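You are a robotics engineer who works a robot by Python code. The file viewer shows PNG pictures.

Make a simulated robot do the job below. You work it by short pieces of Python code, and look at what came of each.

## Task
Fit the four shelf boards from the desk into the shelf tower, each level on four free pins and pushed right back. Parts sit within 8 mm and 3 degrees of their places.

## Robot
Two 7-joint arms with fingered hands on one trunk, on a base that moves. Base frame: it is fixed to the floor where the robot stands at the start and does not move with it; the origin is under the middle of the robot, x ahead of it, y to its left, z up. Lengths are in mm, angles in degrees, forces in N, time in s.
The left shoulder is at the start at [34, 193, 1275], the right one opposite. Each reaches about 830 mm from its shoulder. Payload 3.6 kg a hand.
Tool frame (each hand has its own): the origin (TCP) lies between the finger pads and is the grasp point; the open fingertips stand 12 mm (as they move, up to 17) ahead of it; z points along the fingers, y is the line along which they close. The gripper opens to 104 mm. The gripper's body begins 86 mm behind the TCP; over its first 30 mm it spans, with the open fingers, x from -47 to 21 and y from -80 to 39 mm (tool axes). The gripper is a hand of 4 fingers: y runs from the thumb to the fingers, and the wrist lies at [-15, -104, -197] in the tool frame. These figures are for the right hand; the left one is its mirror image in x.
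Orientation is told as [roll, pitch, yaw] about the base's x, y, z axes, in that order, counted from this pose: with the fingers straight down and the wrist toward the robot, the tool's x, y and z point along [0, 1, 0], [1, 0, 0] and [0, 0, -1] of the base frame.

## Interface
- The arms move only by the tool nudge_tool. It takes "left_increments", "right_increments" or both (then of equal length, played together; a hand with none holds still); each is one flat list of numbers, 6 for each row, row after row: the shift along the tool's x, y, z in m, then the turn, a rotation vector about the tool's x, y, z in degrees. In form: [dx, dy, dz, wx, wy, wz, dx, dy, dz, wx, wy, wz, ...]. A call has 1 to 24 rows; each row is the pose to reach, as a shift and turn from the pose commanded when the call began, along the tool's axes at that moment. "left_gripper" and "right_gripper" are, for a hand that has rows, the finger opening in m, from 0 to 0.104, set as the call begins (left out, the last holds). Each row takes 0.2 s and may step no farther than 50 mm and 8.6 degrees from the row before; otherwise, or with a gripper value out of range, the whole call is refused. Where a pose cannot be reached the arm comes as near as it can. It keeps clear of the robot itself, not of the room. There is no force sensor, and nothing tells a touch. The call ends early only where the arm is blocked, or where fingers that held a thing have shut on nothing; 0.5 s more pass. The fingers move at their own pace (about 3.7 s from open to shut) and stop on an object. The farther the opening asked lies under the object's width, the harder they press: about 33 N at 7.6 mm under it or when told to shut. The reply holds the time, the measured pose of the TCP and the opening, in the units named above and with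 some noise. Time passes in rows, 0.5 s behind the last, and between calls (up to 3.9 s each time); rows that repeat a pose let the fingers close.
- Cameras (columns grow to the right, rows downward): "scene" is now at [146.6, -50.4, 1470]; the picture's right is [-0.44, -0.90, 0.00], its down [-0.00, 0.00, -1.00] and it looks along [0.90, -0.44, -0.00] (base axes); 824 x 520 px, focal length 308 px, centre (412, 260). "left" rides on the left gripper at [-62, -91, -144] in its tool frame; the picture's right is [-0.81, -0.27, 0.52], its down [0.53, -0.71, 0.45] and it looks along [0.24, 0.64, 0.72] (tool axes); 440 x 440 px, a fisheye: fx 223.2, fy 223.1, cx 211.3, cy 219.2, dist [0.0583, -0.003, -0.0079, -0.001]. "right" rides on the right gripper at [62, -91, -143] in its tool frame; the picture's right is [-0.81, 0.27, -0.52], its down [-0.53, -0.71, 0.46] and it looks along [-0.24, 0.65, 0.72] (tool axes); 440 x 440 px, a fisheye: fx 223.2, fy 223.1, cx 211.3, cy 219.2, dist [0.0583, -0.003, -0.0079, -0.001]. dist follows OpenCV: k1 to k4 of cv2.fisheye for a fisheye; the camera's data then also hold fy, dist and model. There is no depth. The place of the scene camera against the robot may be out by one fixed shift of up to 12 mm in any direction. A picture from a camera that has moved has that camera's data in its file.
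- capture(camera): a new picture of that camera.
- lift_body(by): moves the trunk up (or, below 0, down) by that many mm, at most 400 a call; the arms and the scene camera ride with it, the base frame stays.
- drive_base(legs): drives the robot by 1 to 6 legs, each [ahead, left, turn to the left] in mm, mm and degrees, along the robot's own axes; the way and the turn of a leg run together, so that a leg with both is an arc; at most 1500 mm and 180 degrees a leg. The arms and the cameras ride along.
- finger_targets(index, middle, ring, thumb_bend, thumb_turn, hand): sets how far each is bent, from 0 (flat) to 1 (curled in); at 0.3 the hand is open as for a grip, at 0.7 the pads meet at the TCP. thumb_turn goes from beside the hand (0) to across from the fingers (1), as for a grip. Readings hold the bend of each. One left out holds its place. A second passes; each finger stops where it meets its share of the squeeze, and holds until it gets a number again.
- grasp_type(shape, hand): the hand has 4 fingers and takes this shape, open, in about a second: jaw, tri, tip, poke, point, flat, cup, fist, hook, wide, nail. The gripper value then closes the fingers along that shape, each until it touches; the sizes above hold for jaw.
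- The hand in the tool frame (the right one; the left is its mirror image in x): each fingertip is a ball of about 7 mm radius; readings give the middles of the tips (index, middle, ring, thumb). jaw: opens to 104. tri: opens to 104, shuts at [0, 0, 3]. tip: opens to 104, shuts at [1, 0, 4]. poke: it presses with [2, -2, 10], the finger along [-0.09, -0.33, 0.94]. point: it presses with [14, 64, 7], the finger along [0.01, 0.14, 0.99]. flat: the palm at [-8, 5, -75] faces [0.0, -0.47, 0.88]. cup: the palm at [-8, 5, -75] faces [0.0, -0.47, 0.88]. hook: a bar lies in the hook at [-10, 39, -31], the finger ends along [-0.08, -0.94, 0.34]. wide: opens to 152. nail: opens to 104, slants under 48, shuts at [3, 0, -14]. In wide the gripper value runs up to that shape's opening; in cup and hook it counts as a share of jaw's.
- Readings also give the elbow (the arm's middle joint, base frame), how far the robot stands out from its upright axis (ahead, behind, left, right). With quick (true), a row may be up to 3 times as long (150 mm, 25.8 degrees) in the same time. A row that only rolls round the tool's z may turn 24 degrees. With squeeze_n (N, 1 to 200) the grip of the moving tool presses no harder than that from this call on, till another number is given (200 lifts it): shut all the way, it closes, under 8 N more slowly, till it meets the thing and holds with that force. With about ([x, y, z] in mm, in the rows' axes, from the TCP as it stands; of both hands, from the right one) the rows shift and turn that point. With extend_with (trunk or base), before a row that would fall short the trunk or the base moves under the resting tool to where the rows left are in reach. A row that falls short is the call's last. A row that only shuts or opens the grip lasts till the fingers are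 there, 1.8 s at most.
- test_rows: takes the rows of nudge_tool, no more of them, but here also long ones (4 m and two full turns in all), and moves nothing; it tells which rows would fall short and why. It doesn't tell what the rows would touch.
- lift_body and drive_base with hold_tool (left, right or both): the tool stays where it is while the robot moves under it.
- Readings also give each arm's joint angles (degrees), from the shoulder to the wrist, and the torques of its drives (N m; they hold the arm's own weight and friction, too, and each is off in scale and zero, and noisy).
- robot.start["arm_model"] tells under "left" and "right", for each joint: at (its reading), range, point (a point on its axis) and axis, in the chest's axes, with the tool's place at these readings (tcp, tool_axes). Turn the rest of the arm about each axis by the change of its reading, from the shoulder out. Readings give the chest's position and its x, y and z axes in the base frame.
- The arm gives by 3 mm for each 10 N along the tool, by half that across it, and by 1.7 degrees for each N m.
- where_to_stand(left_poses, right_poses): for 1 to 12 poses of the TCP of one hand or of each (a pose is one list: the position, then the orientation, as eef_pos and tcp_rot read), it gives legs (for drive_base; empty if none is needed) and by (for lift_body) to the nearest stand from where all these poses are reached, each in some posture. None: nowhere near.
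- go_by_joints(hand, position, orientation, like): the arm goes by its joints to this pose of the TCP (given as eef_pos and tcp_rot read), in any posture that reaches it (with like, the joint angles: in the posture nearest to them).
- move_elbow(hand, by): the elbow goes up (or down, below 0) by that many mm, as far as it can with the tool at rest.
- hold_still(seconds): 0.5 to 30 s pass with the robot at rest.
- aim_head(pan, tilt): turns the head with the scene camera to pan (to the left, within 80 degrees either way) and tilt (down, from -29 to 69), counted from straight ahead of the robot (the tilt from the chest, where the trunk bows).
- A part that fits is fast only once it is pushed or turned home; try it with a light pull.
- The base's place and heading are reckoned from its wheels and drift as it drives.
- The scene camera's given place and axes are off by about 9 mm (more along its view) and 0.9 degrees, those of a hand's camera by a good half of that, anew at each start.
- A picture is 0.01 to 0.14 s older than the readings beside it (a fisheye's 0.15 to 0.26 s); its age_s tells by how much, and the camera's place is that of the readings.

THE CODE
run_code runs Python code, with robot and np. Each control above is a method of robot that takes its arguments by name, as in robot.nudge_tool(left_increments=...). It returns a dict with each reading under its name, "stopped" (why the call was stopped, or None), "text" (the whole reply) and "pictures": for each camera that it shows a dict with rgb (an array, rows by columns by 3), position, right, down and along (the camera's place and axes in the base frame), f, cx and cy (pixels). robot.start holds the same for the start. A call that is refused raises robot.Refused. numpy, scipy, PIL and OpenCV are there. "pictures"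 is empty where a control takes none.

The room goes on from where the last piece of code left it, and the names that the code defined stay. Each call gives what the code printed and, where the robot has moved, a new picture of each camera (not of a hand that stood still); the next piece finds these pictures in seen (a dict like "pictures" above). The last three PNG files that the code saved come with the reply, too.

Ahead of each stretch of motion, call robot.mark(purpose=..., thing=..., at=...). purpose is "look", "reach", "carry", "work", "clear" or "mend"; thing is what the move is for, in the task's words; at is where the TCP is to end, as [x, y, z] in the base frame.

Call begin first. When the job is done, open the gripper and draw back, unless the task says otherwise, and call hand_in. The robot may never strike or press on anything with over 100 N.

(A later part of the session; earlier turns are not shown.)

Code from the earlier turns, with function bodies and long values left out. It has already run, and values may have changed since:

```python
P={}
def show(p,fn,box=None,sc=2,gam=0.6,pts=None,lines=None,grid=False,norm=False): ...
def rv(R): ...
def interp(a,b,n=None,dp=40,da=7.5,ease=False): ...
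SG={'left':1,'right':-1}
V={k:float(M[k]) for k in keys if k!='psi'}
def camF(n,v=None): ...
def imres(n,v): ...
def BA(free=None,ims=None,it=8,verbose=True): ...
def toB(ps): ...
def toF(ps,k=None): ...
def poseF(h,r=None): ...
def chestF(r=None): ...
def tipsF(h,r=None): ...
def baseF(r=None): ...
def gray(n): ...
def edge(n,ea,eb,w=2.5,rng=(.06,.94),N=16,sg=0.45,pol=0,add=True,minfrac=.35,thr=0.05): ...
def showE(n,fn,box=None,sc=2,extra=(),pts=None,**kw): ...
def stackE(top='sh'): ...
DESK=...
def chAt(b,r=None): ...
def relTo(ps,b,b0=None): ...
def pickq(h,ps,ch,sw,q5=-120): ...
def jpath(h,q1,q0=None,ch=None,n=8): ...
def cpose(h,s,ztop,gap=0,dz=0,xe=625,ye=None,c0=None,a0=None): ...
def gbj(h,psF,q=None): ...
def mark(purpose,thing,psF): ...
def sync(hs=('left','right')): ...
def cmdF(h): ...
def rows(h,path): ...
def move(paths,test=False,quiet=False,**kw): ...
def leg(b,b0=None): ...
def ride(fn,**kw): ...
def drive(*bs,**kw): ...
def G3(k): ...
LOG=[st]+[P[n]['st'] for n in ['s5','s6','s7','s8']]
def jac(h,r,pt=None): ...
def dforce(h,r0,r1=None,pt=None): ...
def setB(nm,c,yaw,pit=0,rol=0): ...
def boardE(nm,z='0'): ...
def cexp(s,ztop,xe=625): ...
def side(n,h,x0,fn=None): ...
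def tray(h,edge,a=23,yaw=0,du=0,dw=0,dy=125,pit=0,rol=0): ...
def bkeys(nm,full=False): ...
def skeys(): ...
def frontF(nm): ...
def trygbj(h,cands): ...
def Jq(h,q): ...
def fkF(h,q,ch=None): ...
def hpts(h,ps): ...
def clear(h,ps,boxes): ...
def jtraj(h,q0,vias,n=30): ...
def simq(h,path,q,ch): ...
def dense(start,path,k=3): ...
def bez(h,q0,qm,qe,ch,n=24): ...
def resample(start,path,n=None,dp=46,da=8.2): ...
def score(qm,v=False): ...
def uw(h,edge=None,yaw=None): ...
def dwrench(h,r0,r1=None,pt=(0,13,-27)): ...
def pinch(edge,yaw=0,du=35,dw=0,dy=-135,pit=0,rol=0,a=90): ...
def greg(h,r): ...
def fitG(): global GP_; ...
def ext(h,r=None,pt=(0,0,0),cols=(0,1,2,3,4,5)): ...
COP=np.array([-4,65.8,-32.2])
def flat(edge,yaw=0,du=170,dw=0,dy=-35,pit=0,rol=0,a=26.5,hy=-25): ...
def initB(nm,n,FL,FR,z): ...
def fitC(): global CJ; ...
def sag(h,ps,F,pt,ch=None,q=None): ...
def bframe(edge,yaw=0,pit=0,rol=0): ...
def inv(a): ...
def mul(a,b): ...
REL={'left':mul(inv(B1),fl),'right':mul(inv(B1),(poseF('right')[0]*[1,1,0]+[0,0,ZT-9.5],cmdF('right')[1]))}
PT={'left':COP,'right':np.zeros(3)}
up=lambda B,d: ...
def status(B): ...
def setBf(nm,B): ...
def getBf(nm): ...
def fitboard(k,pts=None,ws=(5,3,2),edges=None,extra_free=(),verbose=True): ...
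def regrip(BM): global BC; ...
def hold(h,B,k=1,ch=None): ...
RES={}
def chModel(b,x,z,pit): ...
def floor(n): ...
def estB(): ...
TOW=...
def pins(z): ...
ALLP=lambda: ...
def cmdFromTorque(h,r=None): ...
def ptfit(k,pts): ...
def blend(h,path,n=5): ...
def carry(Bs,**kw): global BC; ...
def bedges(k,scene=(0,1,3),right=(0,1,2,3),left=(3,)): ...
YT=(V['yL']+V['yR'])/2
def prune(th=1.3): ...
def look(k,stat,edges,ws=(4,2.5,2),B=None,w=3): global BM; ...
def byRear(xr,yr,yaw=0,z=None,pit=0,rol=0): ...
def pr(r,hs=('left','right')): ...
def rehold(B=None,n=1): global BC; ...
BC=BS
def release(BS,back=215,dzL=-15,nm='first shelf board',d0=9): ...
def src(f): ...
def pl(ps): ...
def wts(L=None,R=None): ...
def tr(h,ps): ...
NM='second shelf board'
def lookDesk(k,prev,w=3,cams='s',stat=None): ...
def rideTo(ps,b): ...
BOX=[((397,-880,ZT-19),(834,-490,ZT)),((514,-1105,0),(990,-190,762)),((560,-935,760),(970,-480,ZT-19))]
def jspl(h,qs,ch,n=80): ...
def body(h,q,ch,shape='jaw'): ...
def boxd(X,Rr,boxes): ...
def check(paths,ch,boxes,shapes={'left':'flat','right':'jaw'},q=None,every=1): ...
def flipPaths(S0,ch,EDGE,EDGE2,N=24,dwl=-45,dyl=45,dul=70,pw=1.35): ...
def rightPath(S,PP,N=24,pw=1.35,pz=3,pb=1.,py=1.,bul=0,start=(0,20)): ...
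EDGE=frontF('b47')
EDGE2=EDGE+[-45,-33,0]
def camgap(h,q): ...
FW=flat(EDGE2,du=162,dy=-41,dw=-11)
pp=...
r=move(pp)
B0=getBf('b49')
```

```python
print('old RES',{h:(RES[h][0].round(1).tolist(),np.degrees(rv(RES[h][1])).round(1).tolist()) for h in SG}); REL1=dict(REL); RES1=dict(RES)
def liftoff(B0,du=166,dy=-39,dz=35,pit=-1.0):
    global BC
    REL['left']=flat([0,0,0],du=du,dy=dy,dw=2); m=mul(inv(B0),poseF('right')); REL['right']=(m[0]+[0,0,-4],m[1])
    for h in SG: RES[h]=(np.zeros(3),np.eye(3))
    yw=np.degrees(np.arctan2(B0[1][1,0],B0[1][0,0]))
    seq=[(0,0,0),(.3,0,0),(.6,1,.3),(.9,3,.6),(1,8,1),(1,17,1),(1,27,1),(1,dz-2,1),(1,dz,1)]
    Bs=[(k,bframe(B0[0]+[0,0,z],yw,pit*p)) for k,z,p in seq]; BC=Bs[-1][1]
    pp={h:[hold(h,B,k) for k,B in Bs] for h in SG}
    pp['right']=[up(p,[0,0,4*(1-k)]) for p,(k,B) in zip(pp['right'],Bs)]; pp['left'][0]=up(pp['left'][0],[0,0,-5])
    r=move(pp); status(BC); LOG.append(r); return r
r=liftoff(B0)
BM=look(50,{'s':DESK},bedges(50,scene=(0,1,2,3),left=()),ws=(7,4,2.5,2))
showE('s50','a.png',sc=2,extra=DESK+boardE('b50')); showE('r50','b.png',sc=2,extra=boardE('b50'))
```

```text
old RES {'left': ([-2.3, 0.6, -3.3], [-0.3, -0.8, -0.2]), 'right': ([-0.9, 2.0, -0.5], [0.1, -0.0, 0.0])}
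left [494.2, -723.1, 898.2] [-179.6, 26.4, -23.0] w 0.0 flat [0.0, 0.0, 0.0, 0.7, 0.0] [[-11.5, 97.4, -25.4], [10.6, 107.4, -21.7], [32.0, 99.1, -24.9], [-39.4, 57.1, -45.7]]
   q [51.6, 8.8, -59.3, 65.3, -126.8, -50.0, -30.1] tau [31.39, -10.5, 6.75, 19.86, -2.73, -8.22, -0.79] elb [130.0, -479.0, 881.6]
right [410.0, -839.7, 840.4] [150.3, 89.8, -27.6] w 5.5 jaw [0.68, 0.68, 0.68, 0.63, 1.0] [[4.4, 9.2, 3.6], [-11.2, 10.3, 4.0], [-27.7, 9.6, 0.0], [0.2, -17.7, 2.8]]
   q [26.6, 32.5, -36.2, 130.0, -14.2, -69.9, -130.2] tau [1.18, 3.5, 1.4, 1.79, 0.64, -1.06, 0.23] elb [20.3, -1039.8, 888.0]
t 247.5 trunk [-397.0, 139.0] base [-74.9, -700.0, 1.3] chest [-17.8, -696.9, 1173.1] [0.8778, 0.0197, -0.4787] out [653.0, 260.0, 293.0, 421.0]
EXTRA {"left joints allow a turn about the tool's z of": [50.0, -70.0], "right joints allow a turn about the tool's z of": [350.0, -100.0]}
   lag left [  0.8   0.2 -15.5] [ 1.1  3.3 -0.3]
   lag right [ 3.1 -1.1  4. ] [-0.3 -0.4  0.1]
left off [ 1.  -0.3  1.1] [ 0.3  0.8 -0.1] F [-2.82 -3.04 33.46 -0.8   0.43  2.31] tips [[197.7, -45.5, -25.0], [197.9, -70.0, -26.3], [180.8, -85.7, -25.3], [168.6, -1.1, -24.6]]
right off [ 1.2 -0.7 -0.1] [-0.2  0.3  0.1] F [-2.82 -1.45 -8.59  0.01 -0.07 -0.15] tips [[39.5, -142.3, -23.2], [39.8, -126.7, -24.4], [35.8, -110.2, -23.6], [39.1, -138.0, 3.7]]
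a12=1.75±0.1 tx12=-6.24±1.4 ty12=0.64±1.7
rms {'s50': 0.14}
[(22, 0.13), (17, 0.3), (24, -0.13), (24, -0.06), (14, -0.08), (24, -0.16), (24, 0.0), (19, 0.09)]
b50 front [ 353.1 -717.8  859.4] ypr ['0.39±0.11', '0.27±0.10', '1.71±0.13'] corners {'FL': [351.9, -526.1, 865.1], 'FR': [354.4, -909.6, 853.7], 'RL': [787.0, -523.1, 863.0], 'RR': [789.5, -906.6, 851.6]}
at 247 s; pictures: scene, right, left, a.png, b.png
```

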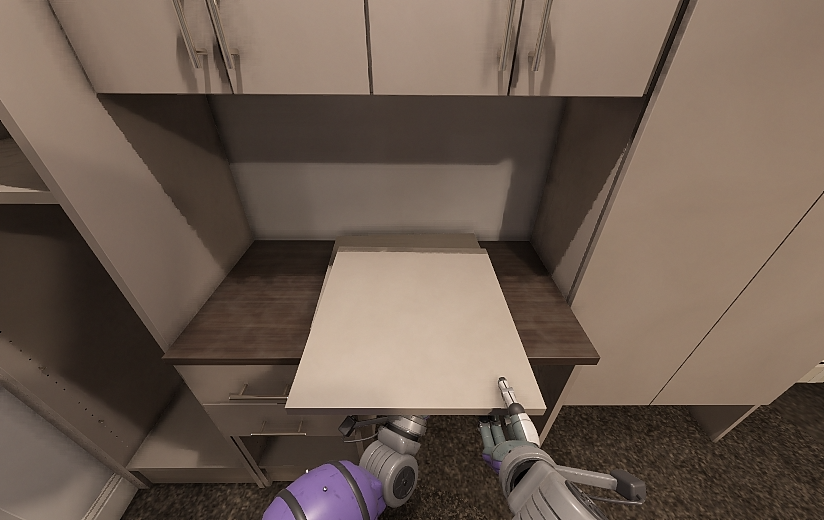

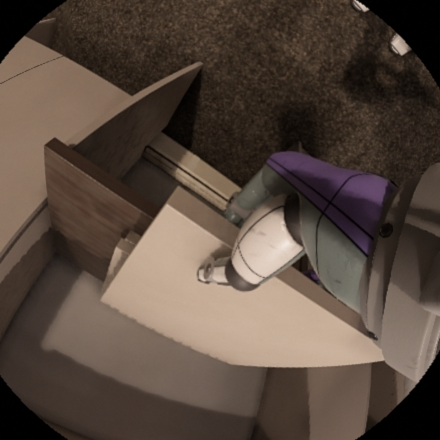

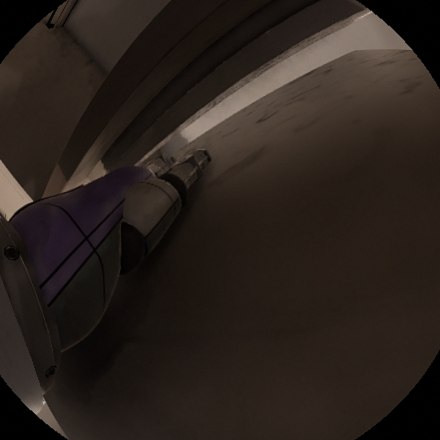

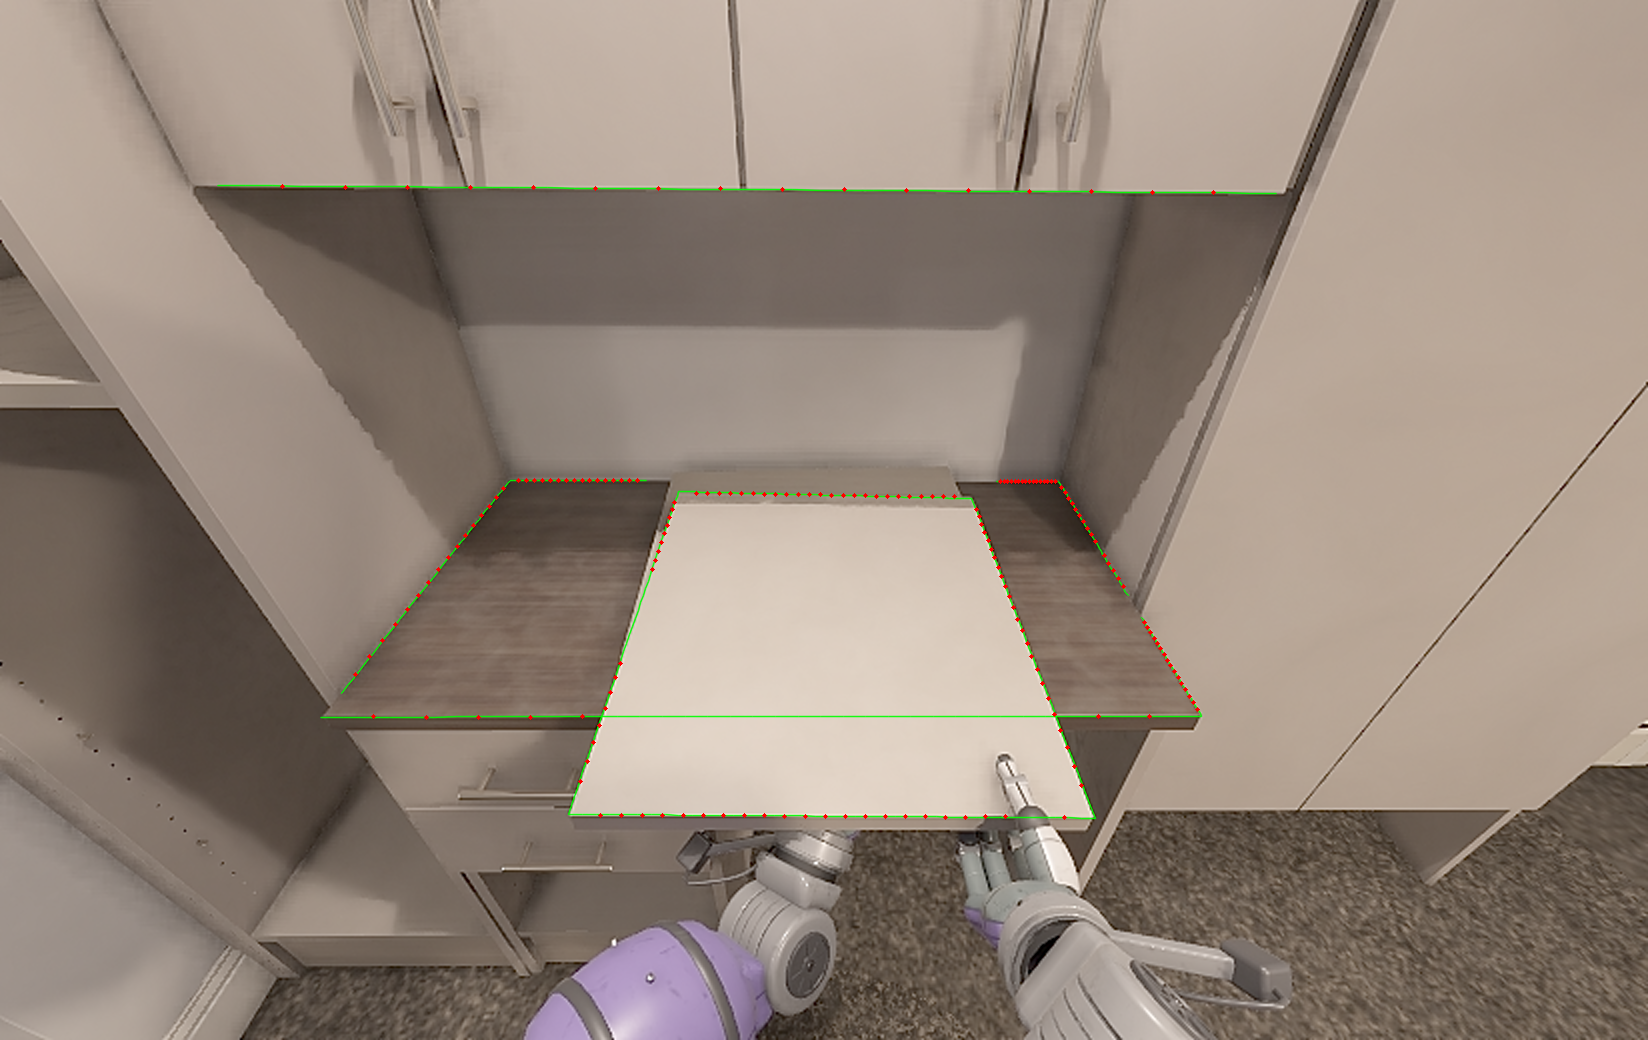

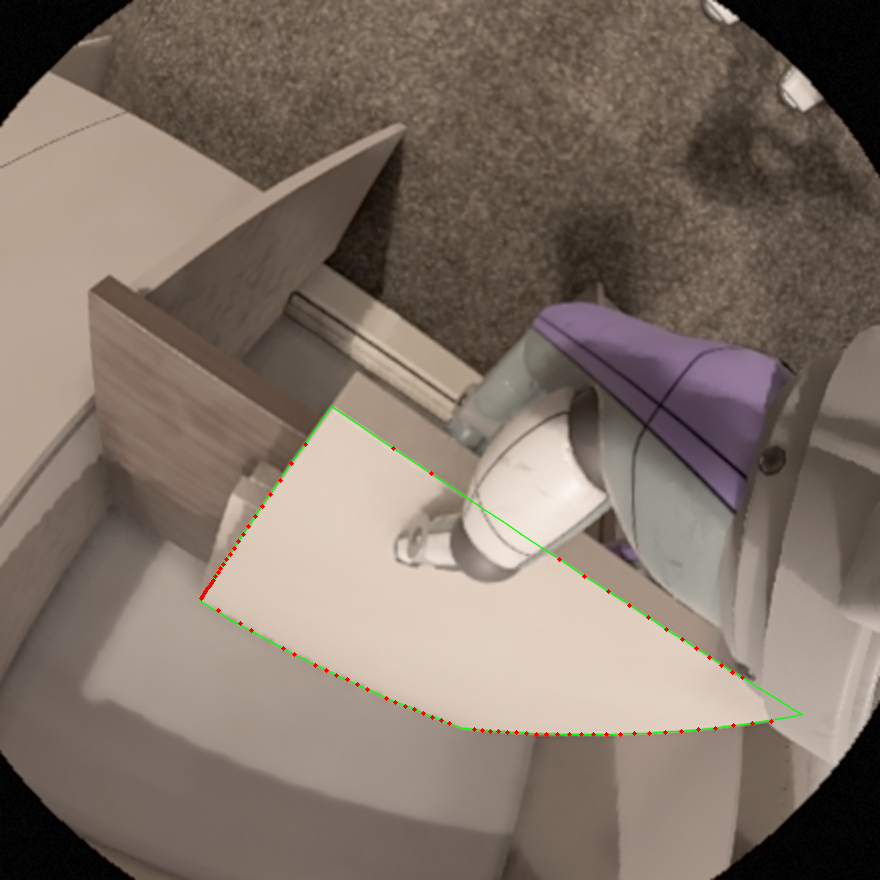

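```python
regrip(BM); print(camF('s50')['along'],camF('s50')['position'],chestF()[0])
def rideB(fn,*a,**kw):
    """base or trunk move with the board in hand; BC follows the right hand"""
    global BC
    d=mul(inv(poseF('right')),BC); r=fn(*a,**kw); BC=mul(poseF('right'),d); return r
def carry0(Bs,**kw):
    global BC
    r=move({h:[hold(h,B) for B in Bs] for h in SG},**kw)
    if r: BC=Bs[-1]; status(BC); LOG.append(r)
    return r
ZI=V['z1']+3.5+19+18
mark('carry',NM,mul(bframe([549,YT,V['z1']+22]),REL['right']))
r=rideB(drive,(-400,-440,0),(-400,YT-85,0)); sync(); print(BC[0],baseF()); status(BC)
G3(51); setBf('b51',BC)
showE('s51','a.png',sc=2,extra=DESK+TOW+boardE('b51'),pts=ALLP())
```

```text
resid {'left': ([-1.1, 0.2, -1.3], [-0.3, -0.7, 0.0]), 'right': ([-1.3, 0.7, 0.1], [0.2, -0.3, -0.1])}
[ 0.818 -0.01  -0.575] [ 110.652 -705.573 1292.62 ] [ -32.916 -696.861 1173.1  ]
legs [[-310.9, 257.0, 0.45], [0.0, 374.9, 0.0]]
left [177.9, -95.6, 898.5] [-179.2, 26.0, -22.1] w 96.3 flat [0.0, 0.0, 0.0, 0.71, 0.0] [[-11.8, 96.0, -23.8], [10.9, 106.4, -18.9], [32.9, 98.1, -23.7], [-37.3, 56.3, -47.1]]
   q [51.9, 8.6, -59.4, 64.7, -127.2, -50.6, -29.8] tau [31.71, -10.5, 5.69, 19.9, -2.88, -7.92, -0.76] elb [-188.2, 144.2, 884.3]
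right [94.5, -212.9, 841.1] [-163.3, 89.9, 19.5] w 5.5 jaw [0.67, 0.67, 0.67, 0.63, 1.0] [[6.2, 10.1, 4.3], [-11.1, 9.7, 4.1], [-27.6, 10.0, 1.4], [-1.0, -17.9, 2.6]]
   q [26.4, 32.6, -36.1, 130.0, -14.2, -69.6, -130.1] tau [1.81, 3.36, 1.46, 2.1, 0.71, -0.62, 0.11] elb [-294.3, -425.3, 889.5]
t 253.8 trunk [-397.0, 139.0] base [-386.4, -77.4, 1.7] chest [-334.4, -75.4, 1172.8] [0.8775, 0.0296, -0.4786] out [653.0, 260.0, 292.0, 422.0]
[ 55.367 -82.176 860.425] [-382.375  -66.366   -0.055]
left off [ 0.5 -0.2 -0.5] [ 0.  -0.6  0. ] F [-3.65 -3.7  33.44 -0.67  0.53  2.08] tips [[199.4, -43.8, -22.6], [200.1, -69.2, -22.3], [182.1, -85.1, -22.8], [168.9, -1.2, -27.4]]
right off [-0.  0.  0.] [-0.  0.  0.] F [-1.15 -1.44 -8.12  0.17  0.01  0.22] tips [[40.7, -142.1, -24.6], [40.5, -124.8, -24.8], [37.8, -108.3, -25.6], [38.8, -134.0, 3.1]]
at 254 s; pictures: scene, right, left, a.png
```

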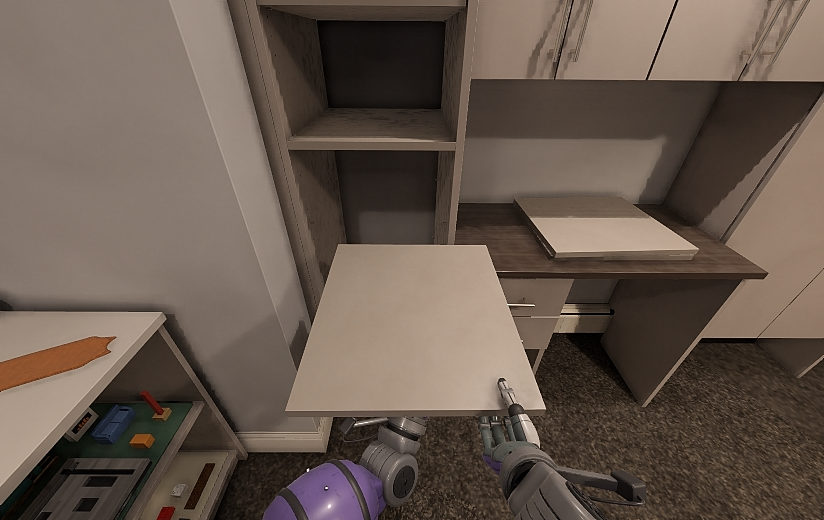

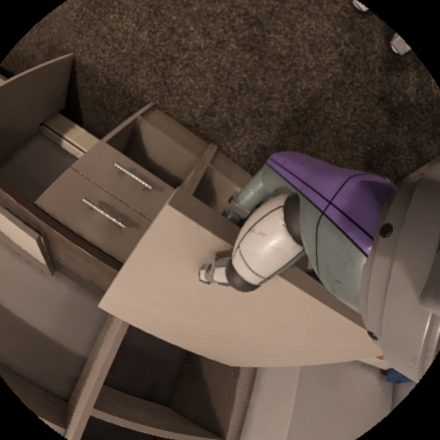

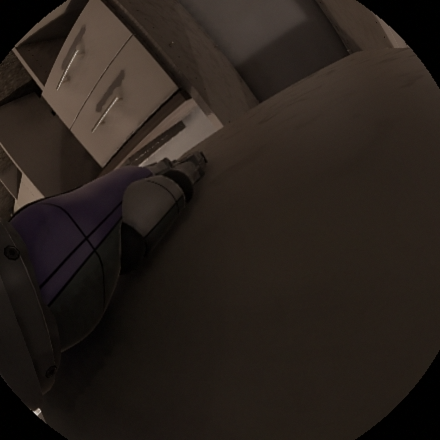

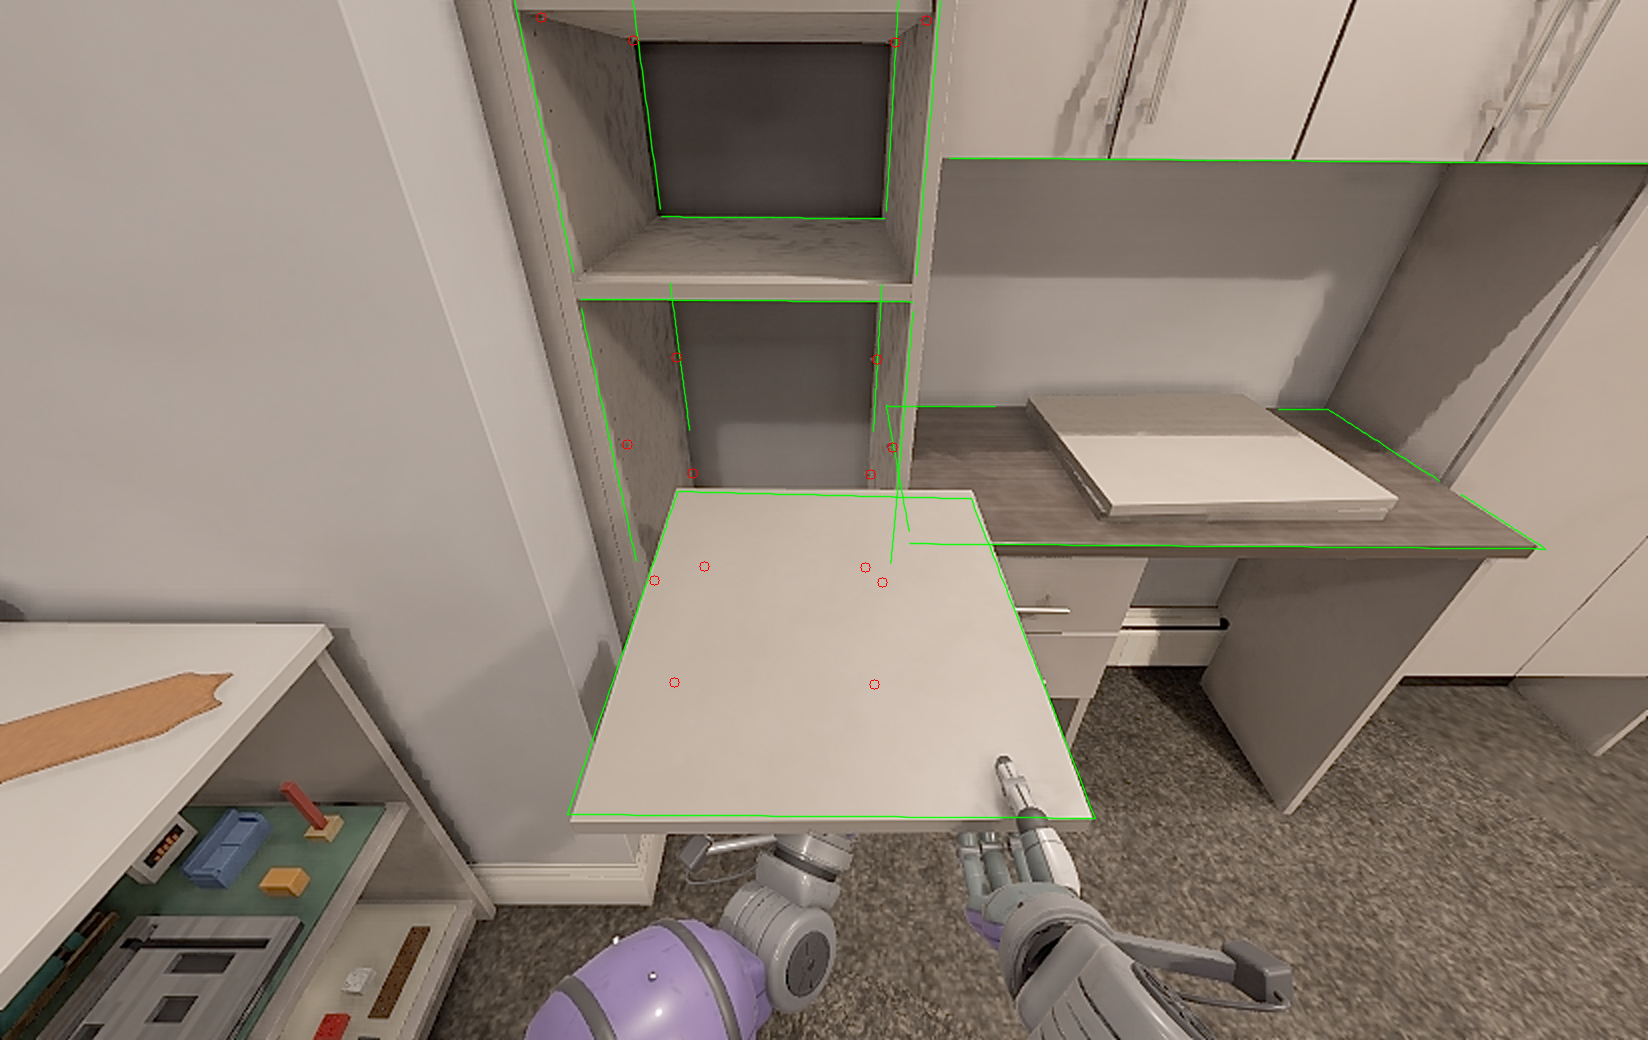

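```python
def regrip2(BM):
    global BC
    BC=BM
    for h in SG: REL[h]=mul(inv(BM),poseF(h))
ST=[('xf,yR,900','xf,yR,1080'),('xf,yL,900','xf,yL,1080'),('xf,yR,1120','xf,yR,1340'),('xf,yL,1120','xf,yL,1340'),TOW[4],('xb,yL,1120','xb,yL,1340'),('xb,yR,1120','xb,yR,1340'),TOW[9],('xd,-350,zd','xd,ydF,zd'),DESK[6],DESK[3]]
BM=look(51,{'s':ST},bedges(51,scene=(0,1,2,3),left=()),ws=(5,3,2),B=bframe(BC[0]+[0,0,-2],0.8,-0.5,0.4))
regrip2(BM); print(baseF())
B1=byRear(515,YT,0,z=860); Bs=interp(BC,B1,n=7,ease=True)
move({h:[hold(h,B) for B in Bs] for h in SG},test=True)
```

```text
a13=2.12±0.1 tx13=-7.12±1.1 ty13=0.36±1.1
rms {'s51': 0.32}
[(23, -0.15), (24, -0.06), (24, 0.04), (24, 0.09), (15, 0.01), (23, -0.03), (24, 0.03), (24, -0.05)]
b51 front [ 56.2 -81.8 853. ] ypr ['0.77±0.11', '-1.74±0.10', '0.58±0.14'] corners {'FL': [53.6, 110.1, 855.0], 'FR': [58.9, -273.6, 851.1], 'RL': [488.5, 115.9, 868.2], 'RR': [493.7, -267.7, 864.3]}
[-381.898  -63.656   -0.423]
every row is in reach
left fingertips at the last pose, as now bent (base frame): [[274.0, -12.0, 859.0], [276.0, -37.0, 860.0], [259.0, -54.0, 858.0], [243.0, 29.0, 854.0]]
right fingertips at the last pose, as now bent (base frame): [[112.0, -116.0, 834.0], [111.0, -99.0, 834.0], [108.0, -82.0, 834.0], [111.0, -109.0, 862.0]]
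at 254 s; pictures: scene
```

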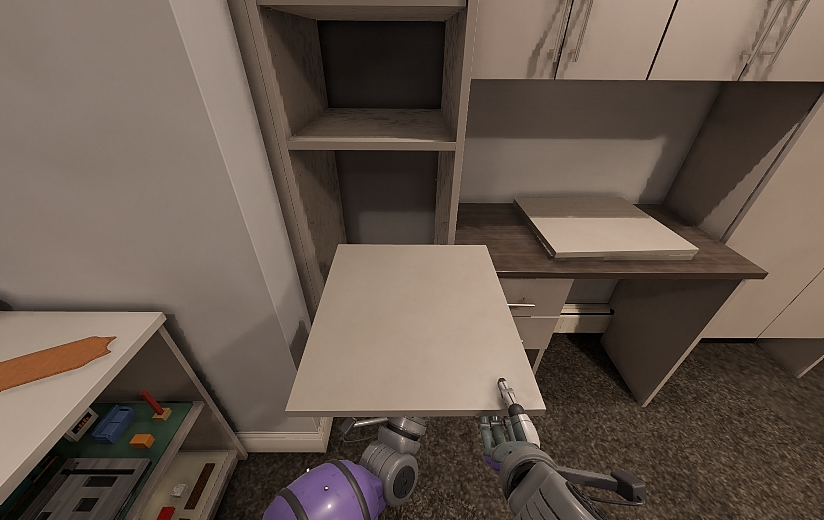

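```python
status(BC)
for nm_,rel in (('board1',REL1),('now',REL)):
    for h in SG:
        R=rel[h][1]; Rn=(flat([0,0,0]) if h=='left' else pinch([0,0,0]))[1]
        print(nm_,h,(rel[h][0]+R@PT[h]).round(1),np.degrees(rv(R@Rn.T)).round(1))
show('l51','a.png',sc=2,gam=.5,norm=True); show('l50','b.png',sc=2,gam=.5,norm=True)
print([k for k in P if k[0]=='l'])
```

```text
left off [ 0. -0.  0.] [-0. -0. -0.] F [-3.68 -3.68 33.44 -0.67  0.53  2.08] tips [[198.1, -44.0, -23.5], [198.8, -69.4, -23.7], [180.7, -85.2, -23.9], [167.5, -1.3, -26.2]]
right off [ 0. -0. -0.] [ 0. -0.  0.] F [-1.16 -1.44 -8.12  0.17  0.    0.22] tips [[39.2, -142.0, -21.8], [39.1, -124.7, -21.6], [36.4, -108.2, -22.0], [38.3, -134.6, 6.2]]
board1 left [162.  -43.9 -16.9] [ 1.4 -0.2 -1.5]
board1 right [  36.7 -136.6  -14.2] [ 1.  -1.5  5.3]
now left [167.1 -37.9 -17. ] [-0.1  1.  -0.4]
now right [  35.2 -135.7  -11.7] [-0.6  1.6 -0.1]
['l0', 'l5', 'l6', 'l7', 'l8', 'l9', 'l10', 'l11', 'l12', 'l13', 'l14', 'l15', 'l16', 'l17', 'l18', 'l19', 'l20', 'l21', 'l22', 'l23', 'l24', 'l25', 'l26', 'l27', 'l28', 'l29', 'l30', 'l31', 'l32', 'l33', 'l34', 'l35', 'l36', 'l37', 'l38', 'l39', 'l40', 'l41', 'l42', 'l43', 'l44', 'l45', 'l46', 'l47', 'l48', 'l49', 'l50', 'l51']
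at 254 s; pictures: a.png, b.png
```

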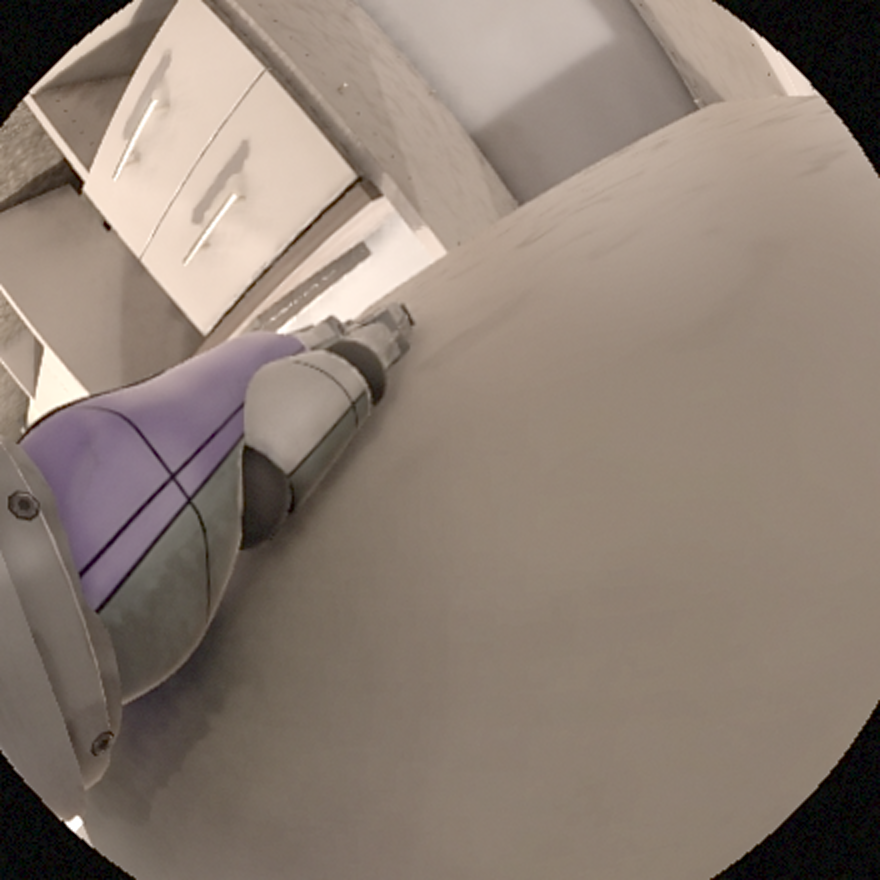

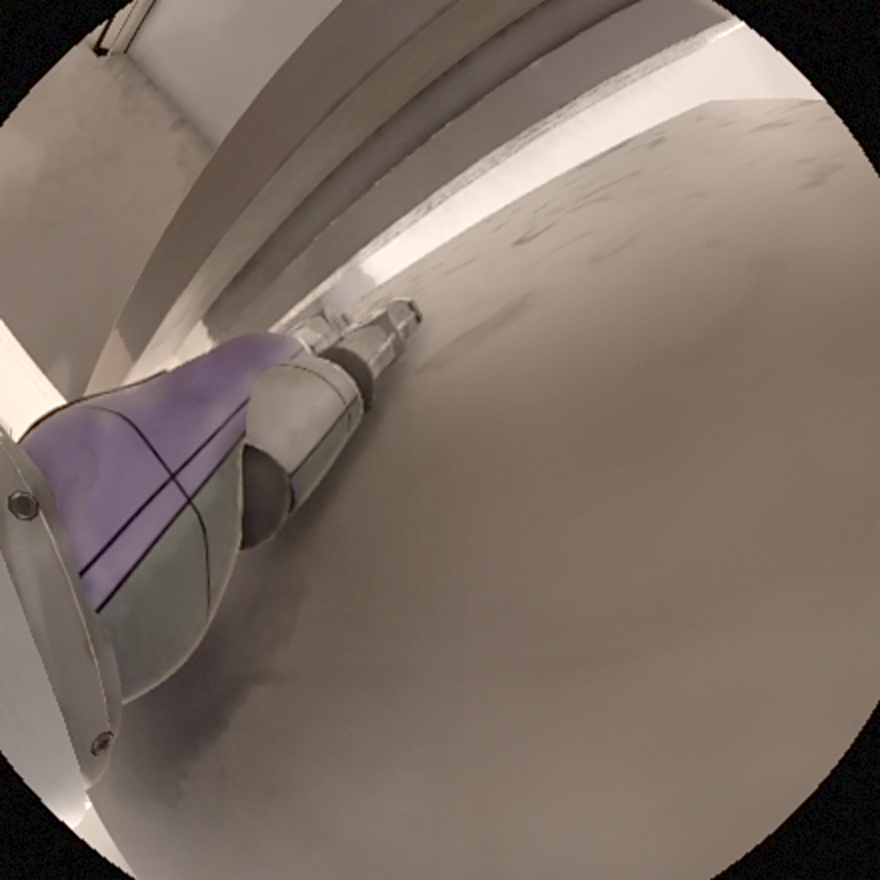

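```python
r=carry0(Bs)
r=rideB(ride,robot.lift_body,by=-250.); LOG.append(r); print(r['stopped'],BC[0]); status(BC)
print('chest rel',chestF()[0]-np.r_[baseF()[:2],0],np.degrees(np.arcsin(-chestF()[1][2,0])),r['head pan, tilt'])
for h in SG: print(h,(cmdFromTorque(h)[0]-cmdF(h)[0]).round(1))
G3(52); setBf('b52',BC)
showE('s52','a.png',sc=2,extra=DESK+TOW+boardE('b52'),pts=ALLP())
```

```text
left [197.8, 6.6, 904.2] [179.6, 27.0, -23.4] w 0.2 flat [0.0, 0.0, 0.0, 0.71, 0.0] [[-11.7, 96.9, -25.1], [10.8, 105.8, -20.4], [32.2, 97.9, -23.7], [-37.2, 57.9, -46.8]]
   q [53.3, 22.3, -58.7, 70.9, -125.3, -49.2, -20.3] tau [33.25, -3.47, 9.53, 18.11, -1.97, -8.36, -0.82] elb [-188.9, 217.9, 897.1]
right [110.6, -111.6, 849.4] [15.7, 88.6, -162.5] w 6.3 jaw [0.67, 0.68, 0.67, 0.63, 1.0] [[5.7, 9.7, 4.8], [-9.9, 10.4, 2.6], [-27.6, 10.0, 1.4], [-0.7, -18.3, 3.2]]
   q [36.5, 14.3, -46.5, 120.9, -22.8, -81.0, -132.5] tau [3.78, -0.36, 0.79, 2.38, 1.02, -0.68, 0.1] elb [-246.7, -321.1, 860.9]
t 255.7 trunk [-397.0, 139.0] base [-386.4, -77.2, 1.7] chest [-334.9, -74.0, 1173.3] [0.8775, 0.0293, -0.4786] out [674.0, 260.0, 367.0, 319.0]
EXTRA {"left joints allow a turn about the tool's z of": [70.0, -70.0], "right joints allow a turn about the tool's z of": [290.0, -80.0]}
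   lag left [ -1.1  -0.  -13.8] [ 1.2  3.  -0.3]
   lag right [ 1.4 -1.4  4.9] [-0.  -0.6 -0.2]
left off [-1.   1.   2.3] [ 0.  -0.4  0. ] F [-4.04 -3.78 33.47 -0.57  0.56  2.2 ] tips [[197.7, -43.2, -22.2], [197.2, -67.8, -21.9], [180.3, -83.5, -21.2], [168.3, -1.1, -24.0]]
right off [-1.6 -0.4  1.1] [ 0.2 -0.3 -0.2] F [-1.42 -0.56 -7.51  0.21  0.37  0.22] tips [[38.2, -142.0, -20.4], [36.0, -126.4, -21.1], [34.9, -108.7, -20.8], [37.3, -135.4, 7.6]]
left [198.0, 8.7, 656.9] [179.6, 26.7, -23.2] w 96.4 flat [0.0, 0.0, 0.0, 0.72, 0.0] [[-12.1, 97.5, -23.6], [9.9, 106.9, -18.7], [32.4, 98.4, -25.6], [-34.7, 58.5, -46.7]]
   q [59.2, 26.7, -56.9, 83.4, -123.9, -48.7, -27.6] tau [28.37, -2.73, 9.3, 18.57, -2.47, -8.16, -0.77] elb [-179.5, 239.3, 638.6]
right [110.1, -109.6, 598.5] [7.7, 88.9, -170.3] w 5.8 jaw [0.67, 0.67, 0.67, 0.63, 1.0] [[5.7, 9.7, 4.8], [-11.3, 10.2, 3.2], [-27.6, 10.0, 1.4], [-0.7, -18.3, 3.2]]
   q [48.4, 19.7, -55.3, 128.3, -27.5, -86.1, -125.3] tau [2.53, 1.25, 1.35, 1.71, 0.85, -1.04, 0.19] elb [-208.5, -345.9, 612.5]
t 259.3 trunk [-147.0, 389.0] base [-386.4, -77.2, 1.7] chest [-278.8, -72.8, 926.4] [0.7353, 0.0245, -0.6773] out [675.0, 298.0, 390.0, 346.0]
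None [ 78.929  21.8   609.495]
left off [0.3 0.9 5.1] [-0.3 -0.4  0. ] F [-3.94 -3.39 31.08 -0.92  0.16  2.42] tips [[200.4, -43.8, -18.3], [200.5, -68.2, -17.9], [181.2, -83.9, -20.0], [169.1, -4.0, -21.6]]
right off [-1.6 -0.5  1. ] [ 0.2 -0.3 -0.2] F [-0.5  -2.22 -9.16  0.09  0.22  0.05] tips [[38.2, -142.0, -20.4], [36.6, -125.0, -20.9], [34.9, -108.7, -20.8], [37.3, -135.4, 7.6]]
chest rel [107.689   0.41  926.4  ] 42.633014105620916 [-0.1, 35.0]
left [-0.1  1.6  2.3]
right [-0.5 -1.7  0.9]
at 259 s; pictures: scene, right, left, a.png
```

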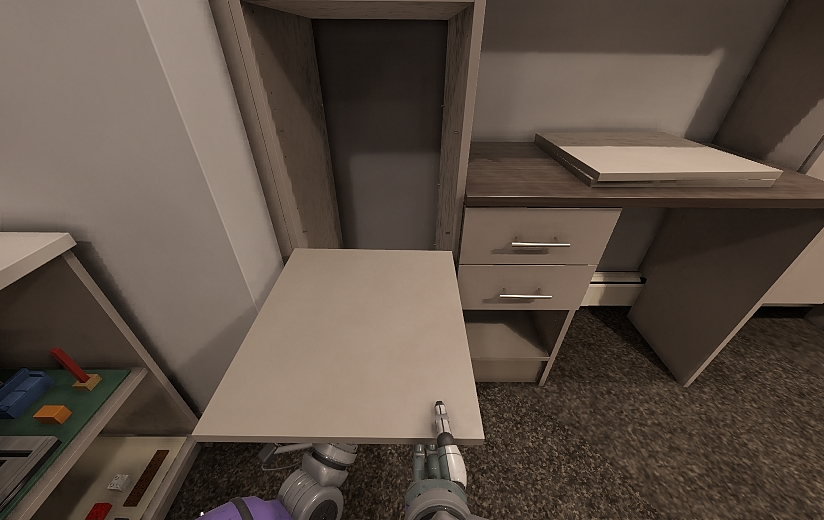

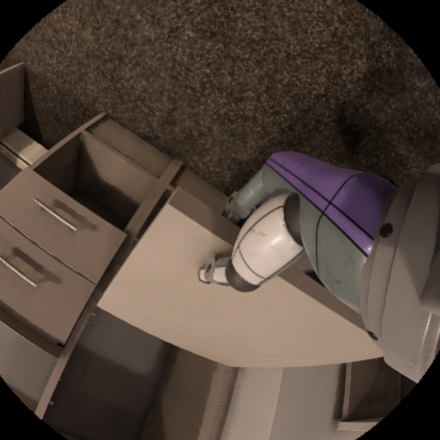

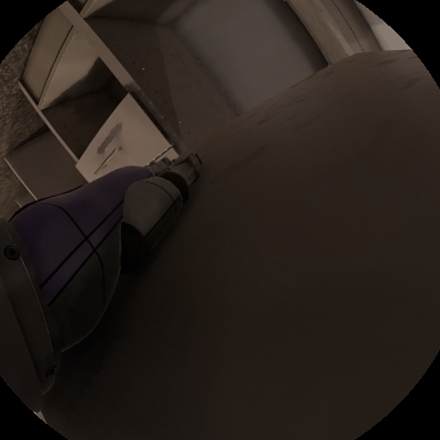

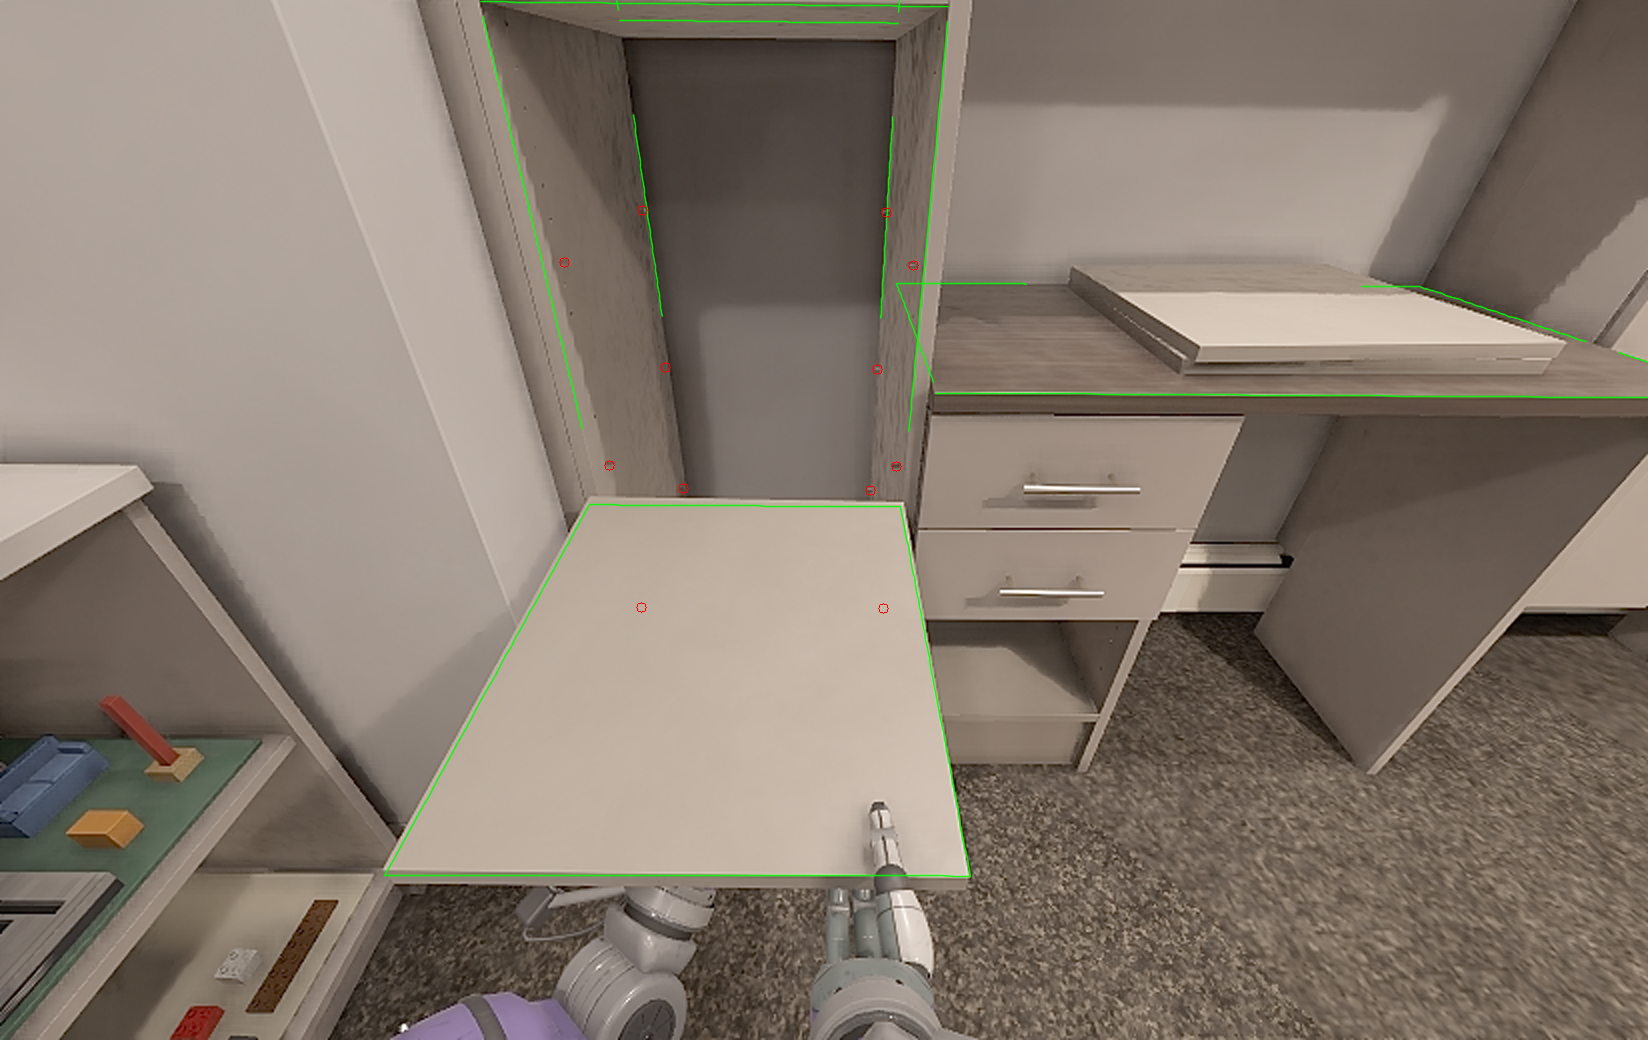

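```python
r=rideB(ride,robot.lift_body,by=-144.); LOG.append(r); print(r['stopped'],BC[0]); status(BC)
print('chest rel',chestF()[0]-np.r_[baseF()[:2],0],np.degrees(np.arcsin(-chestF()[1][2,0])),r['head pan, tilt'])
for h in SG: print(h,(cmdFromTorque(h)[0]-cmdF(h)[0]).round(1))
TOWL=[('xf,yR,500','xf,yR,730'),('xf,yR,780','xf,yR,1080'),('xf,yL,500','xf,yL,730'),('xf,yL,730','xf,yL,1080'),('xb,yL,450','xb,yL,1000'),('xb,yR,450','xb,yR,1000'),('xd,yd,zd','xd,-800,zd'),('xw,-260,zd','xw,-480,zd')]
BM=look(53,{'s':TOWL},bedges(53,scene=(0,1,2,3),left=()),ws=(6,3,2),B=bframe(BC[0],0.3,-1.2,0))
print(camF('s53')['position'],baseF())
showE('s53','a.png',sc=2,extra=TOWL+boardE('b53'),pts=ALLP())
```

```text
left [197.6, 6.7, 512.3] [180.0, 26.9, -23.3] w 0.0 flat [0.0, 0.0, 0.0, 0.71, 0.0] [[-12.1, 97.5, -23.6], [9.9, 106.9, -18.7], [31.9, 97.3, -24.2], [-35.5, 58.3, -46.5]]
   q [58.2, 28.1, -55.3, 88.0, -126.8, -49.4, -29.2] tau [26.4, -3.05, 8.1, 19.74, -2.66, -8.06, -0.71] elb [-169.5, 248.7, 496.3]
right [110.9, -109.3, 452.8] [7.1, 88.6, -170.9] w 5.8 jaw [0.67, 0.68, 0.68, 0.63, 1.0] [[5.7, 9.7, 4.8], [-11.3, 10.2, 3.2], [-28.8, 10.7, 0.8], [-0.7, -18.3, 3.2]]
   q [48.3, 21.0, -58.3, 131.5, -33.0, -86.7, -123.7] tau [0.19, 0.93, -0.02, 2.02, 0.92, -0.75, 0.22] elb [-198.3, -350.8, 475.4]
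t 261.6 trunk [-3.0, 533.0] base [-386.4, -77.2, 1.7] chest [-239.1, -72.5, 790.4] [0.6725, 0.0224, -0.7397] out [675.0, 289.0, 397.0, 353.0]
None [ 79.797  22.076 463.913]
left off [-1.2 -1.4  6.7] [ 0.1 -0.7 -0.3] F [-3.17 -4.76 31.93 -0.96  0.27  2.5 ] tips [[199.0, -45.9, -16.5], [199.0, -70.3, -16.3], [179.5, -85.4, -16.8], [168.2, -5.2, -19.3]]
right off [-1.6 -0.5  1.1] [ 0.2 -0.3 -0.2] F [ -4.    -0.84 -10.53   0.1   -0.53   0.  ] tips [[38.2, -142.0, -20.4], [36.6, -125.0, -20.9], [34.3, -107.5, -21.5], [37.3, -135.4, 7.6]]
chest rel [147.373  -0.761 790.4  ] 47.70586644226234 [-0.1, 35.0]
left [-0.1  1.4  1.9]
right [-1.  -1.1  0.8]
a13=2.18±0.1 tx13=-8.00±1.0 ty13=-0.25±1.1
rms {'s53': 0.42}
[(23, 0.17), (24, -0.06), (24, -0.21), (24, -0.13), (14, -0.03), (24, 0.05), (24, 0.16), (24, 0.07)]
b53 front [ 80.1  21.5 469.1] ypr ['-0.22±0.10', '-0.73±0.10', '0.67±0.14'] corners {'FL': [80.8, 213.4, 471.3], 'FR': [79.4, -170.3, 466.8], 'RL': [515.9, 211.7, 476.9], 'RR': [514.5, -172.0, 472.4]}
[-74.715 -70.136 892.984] [-381.054  -62.51    -0.478]
at 262 s; pictures: scene, right, left, a.png
```

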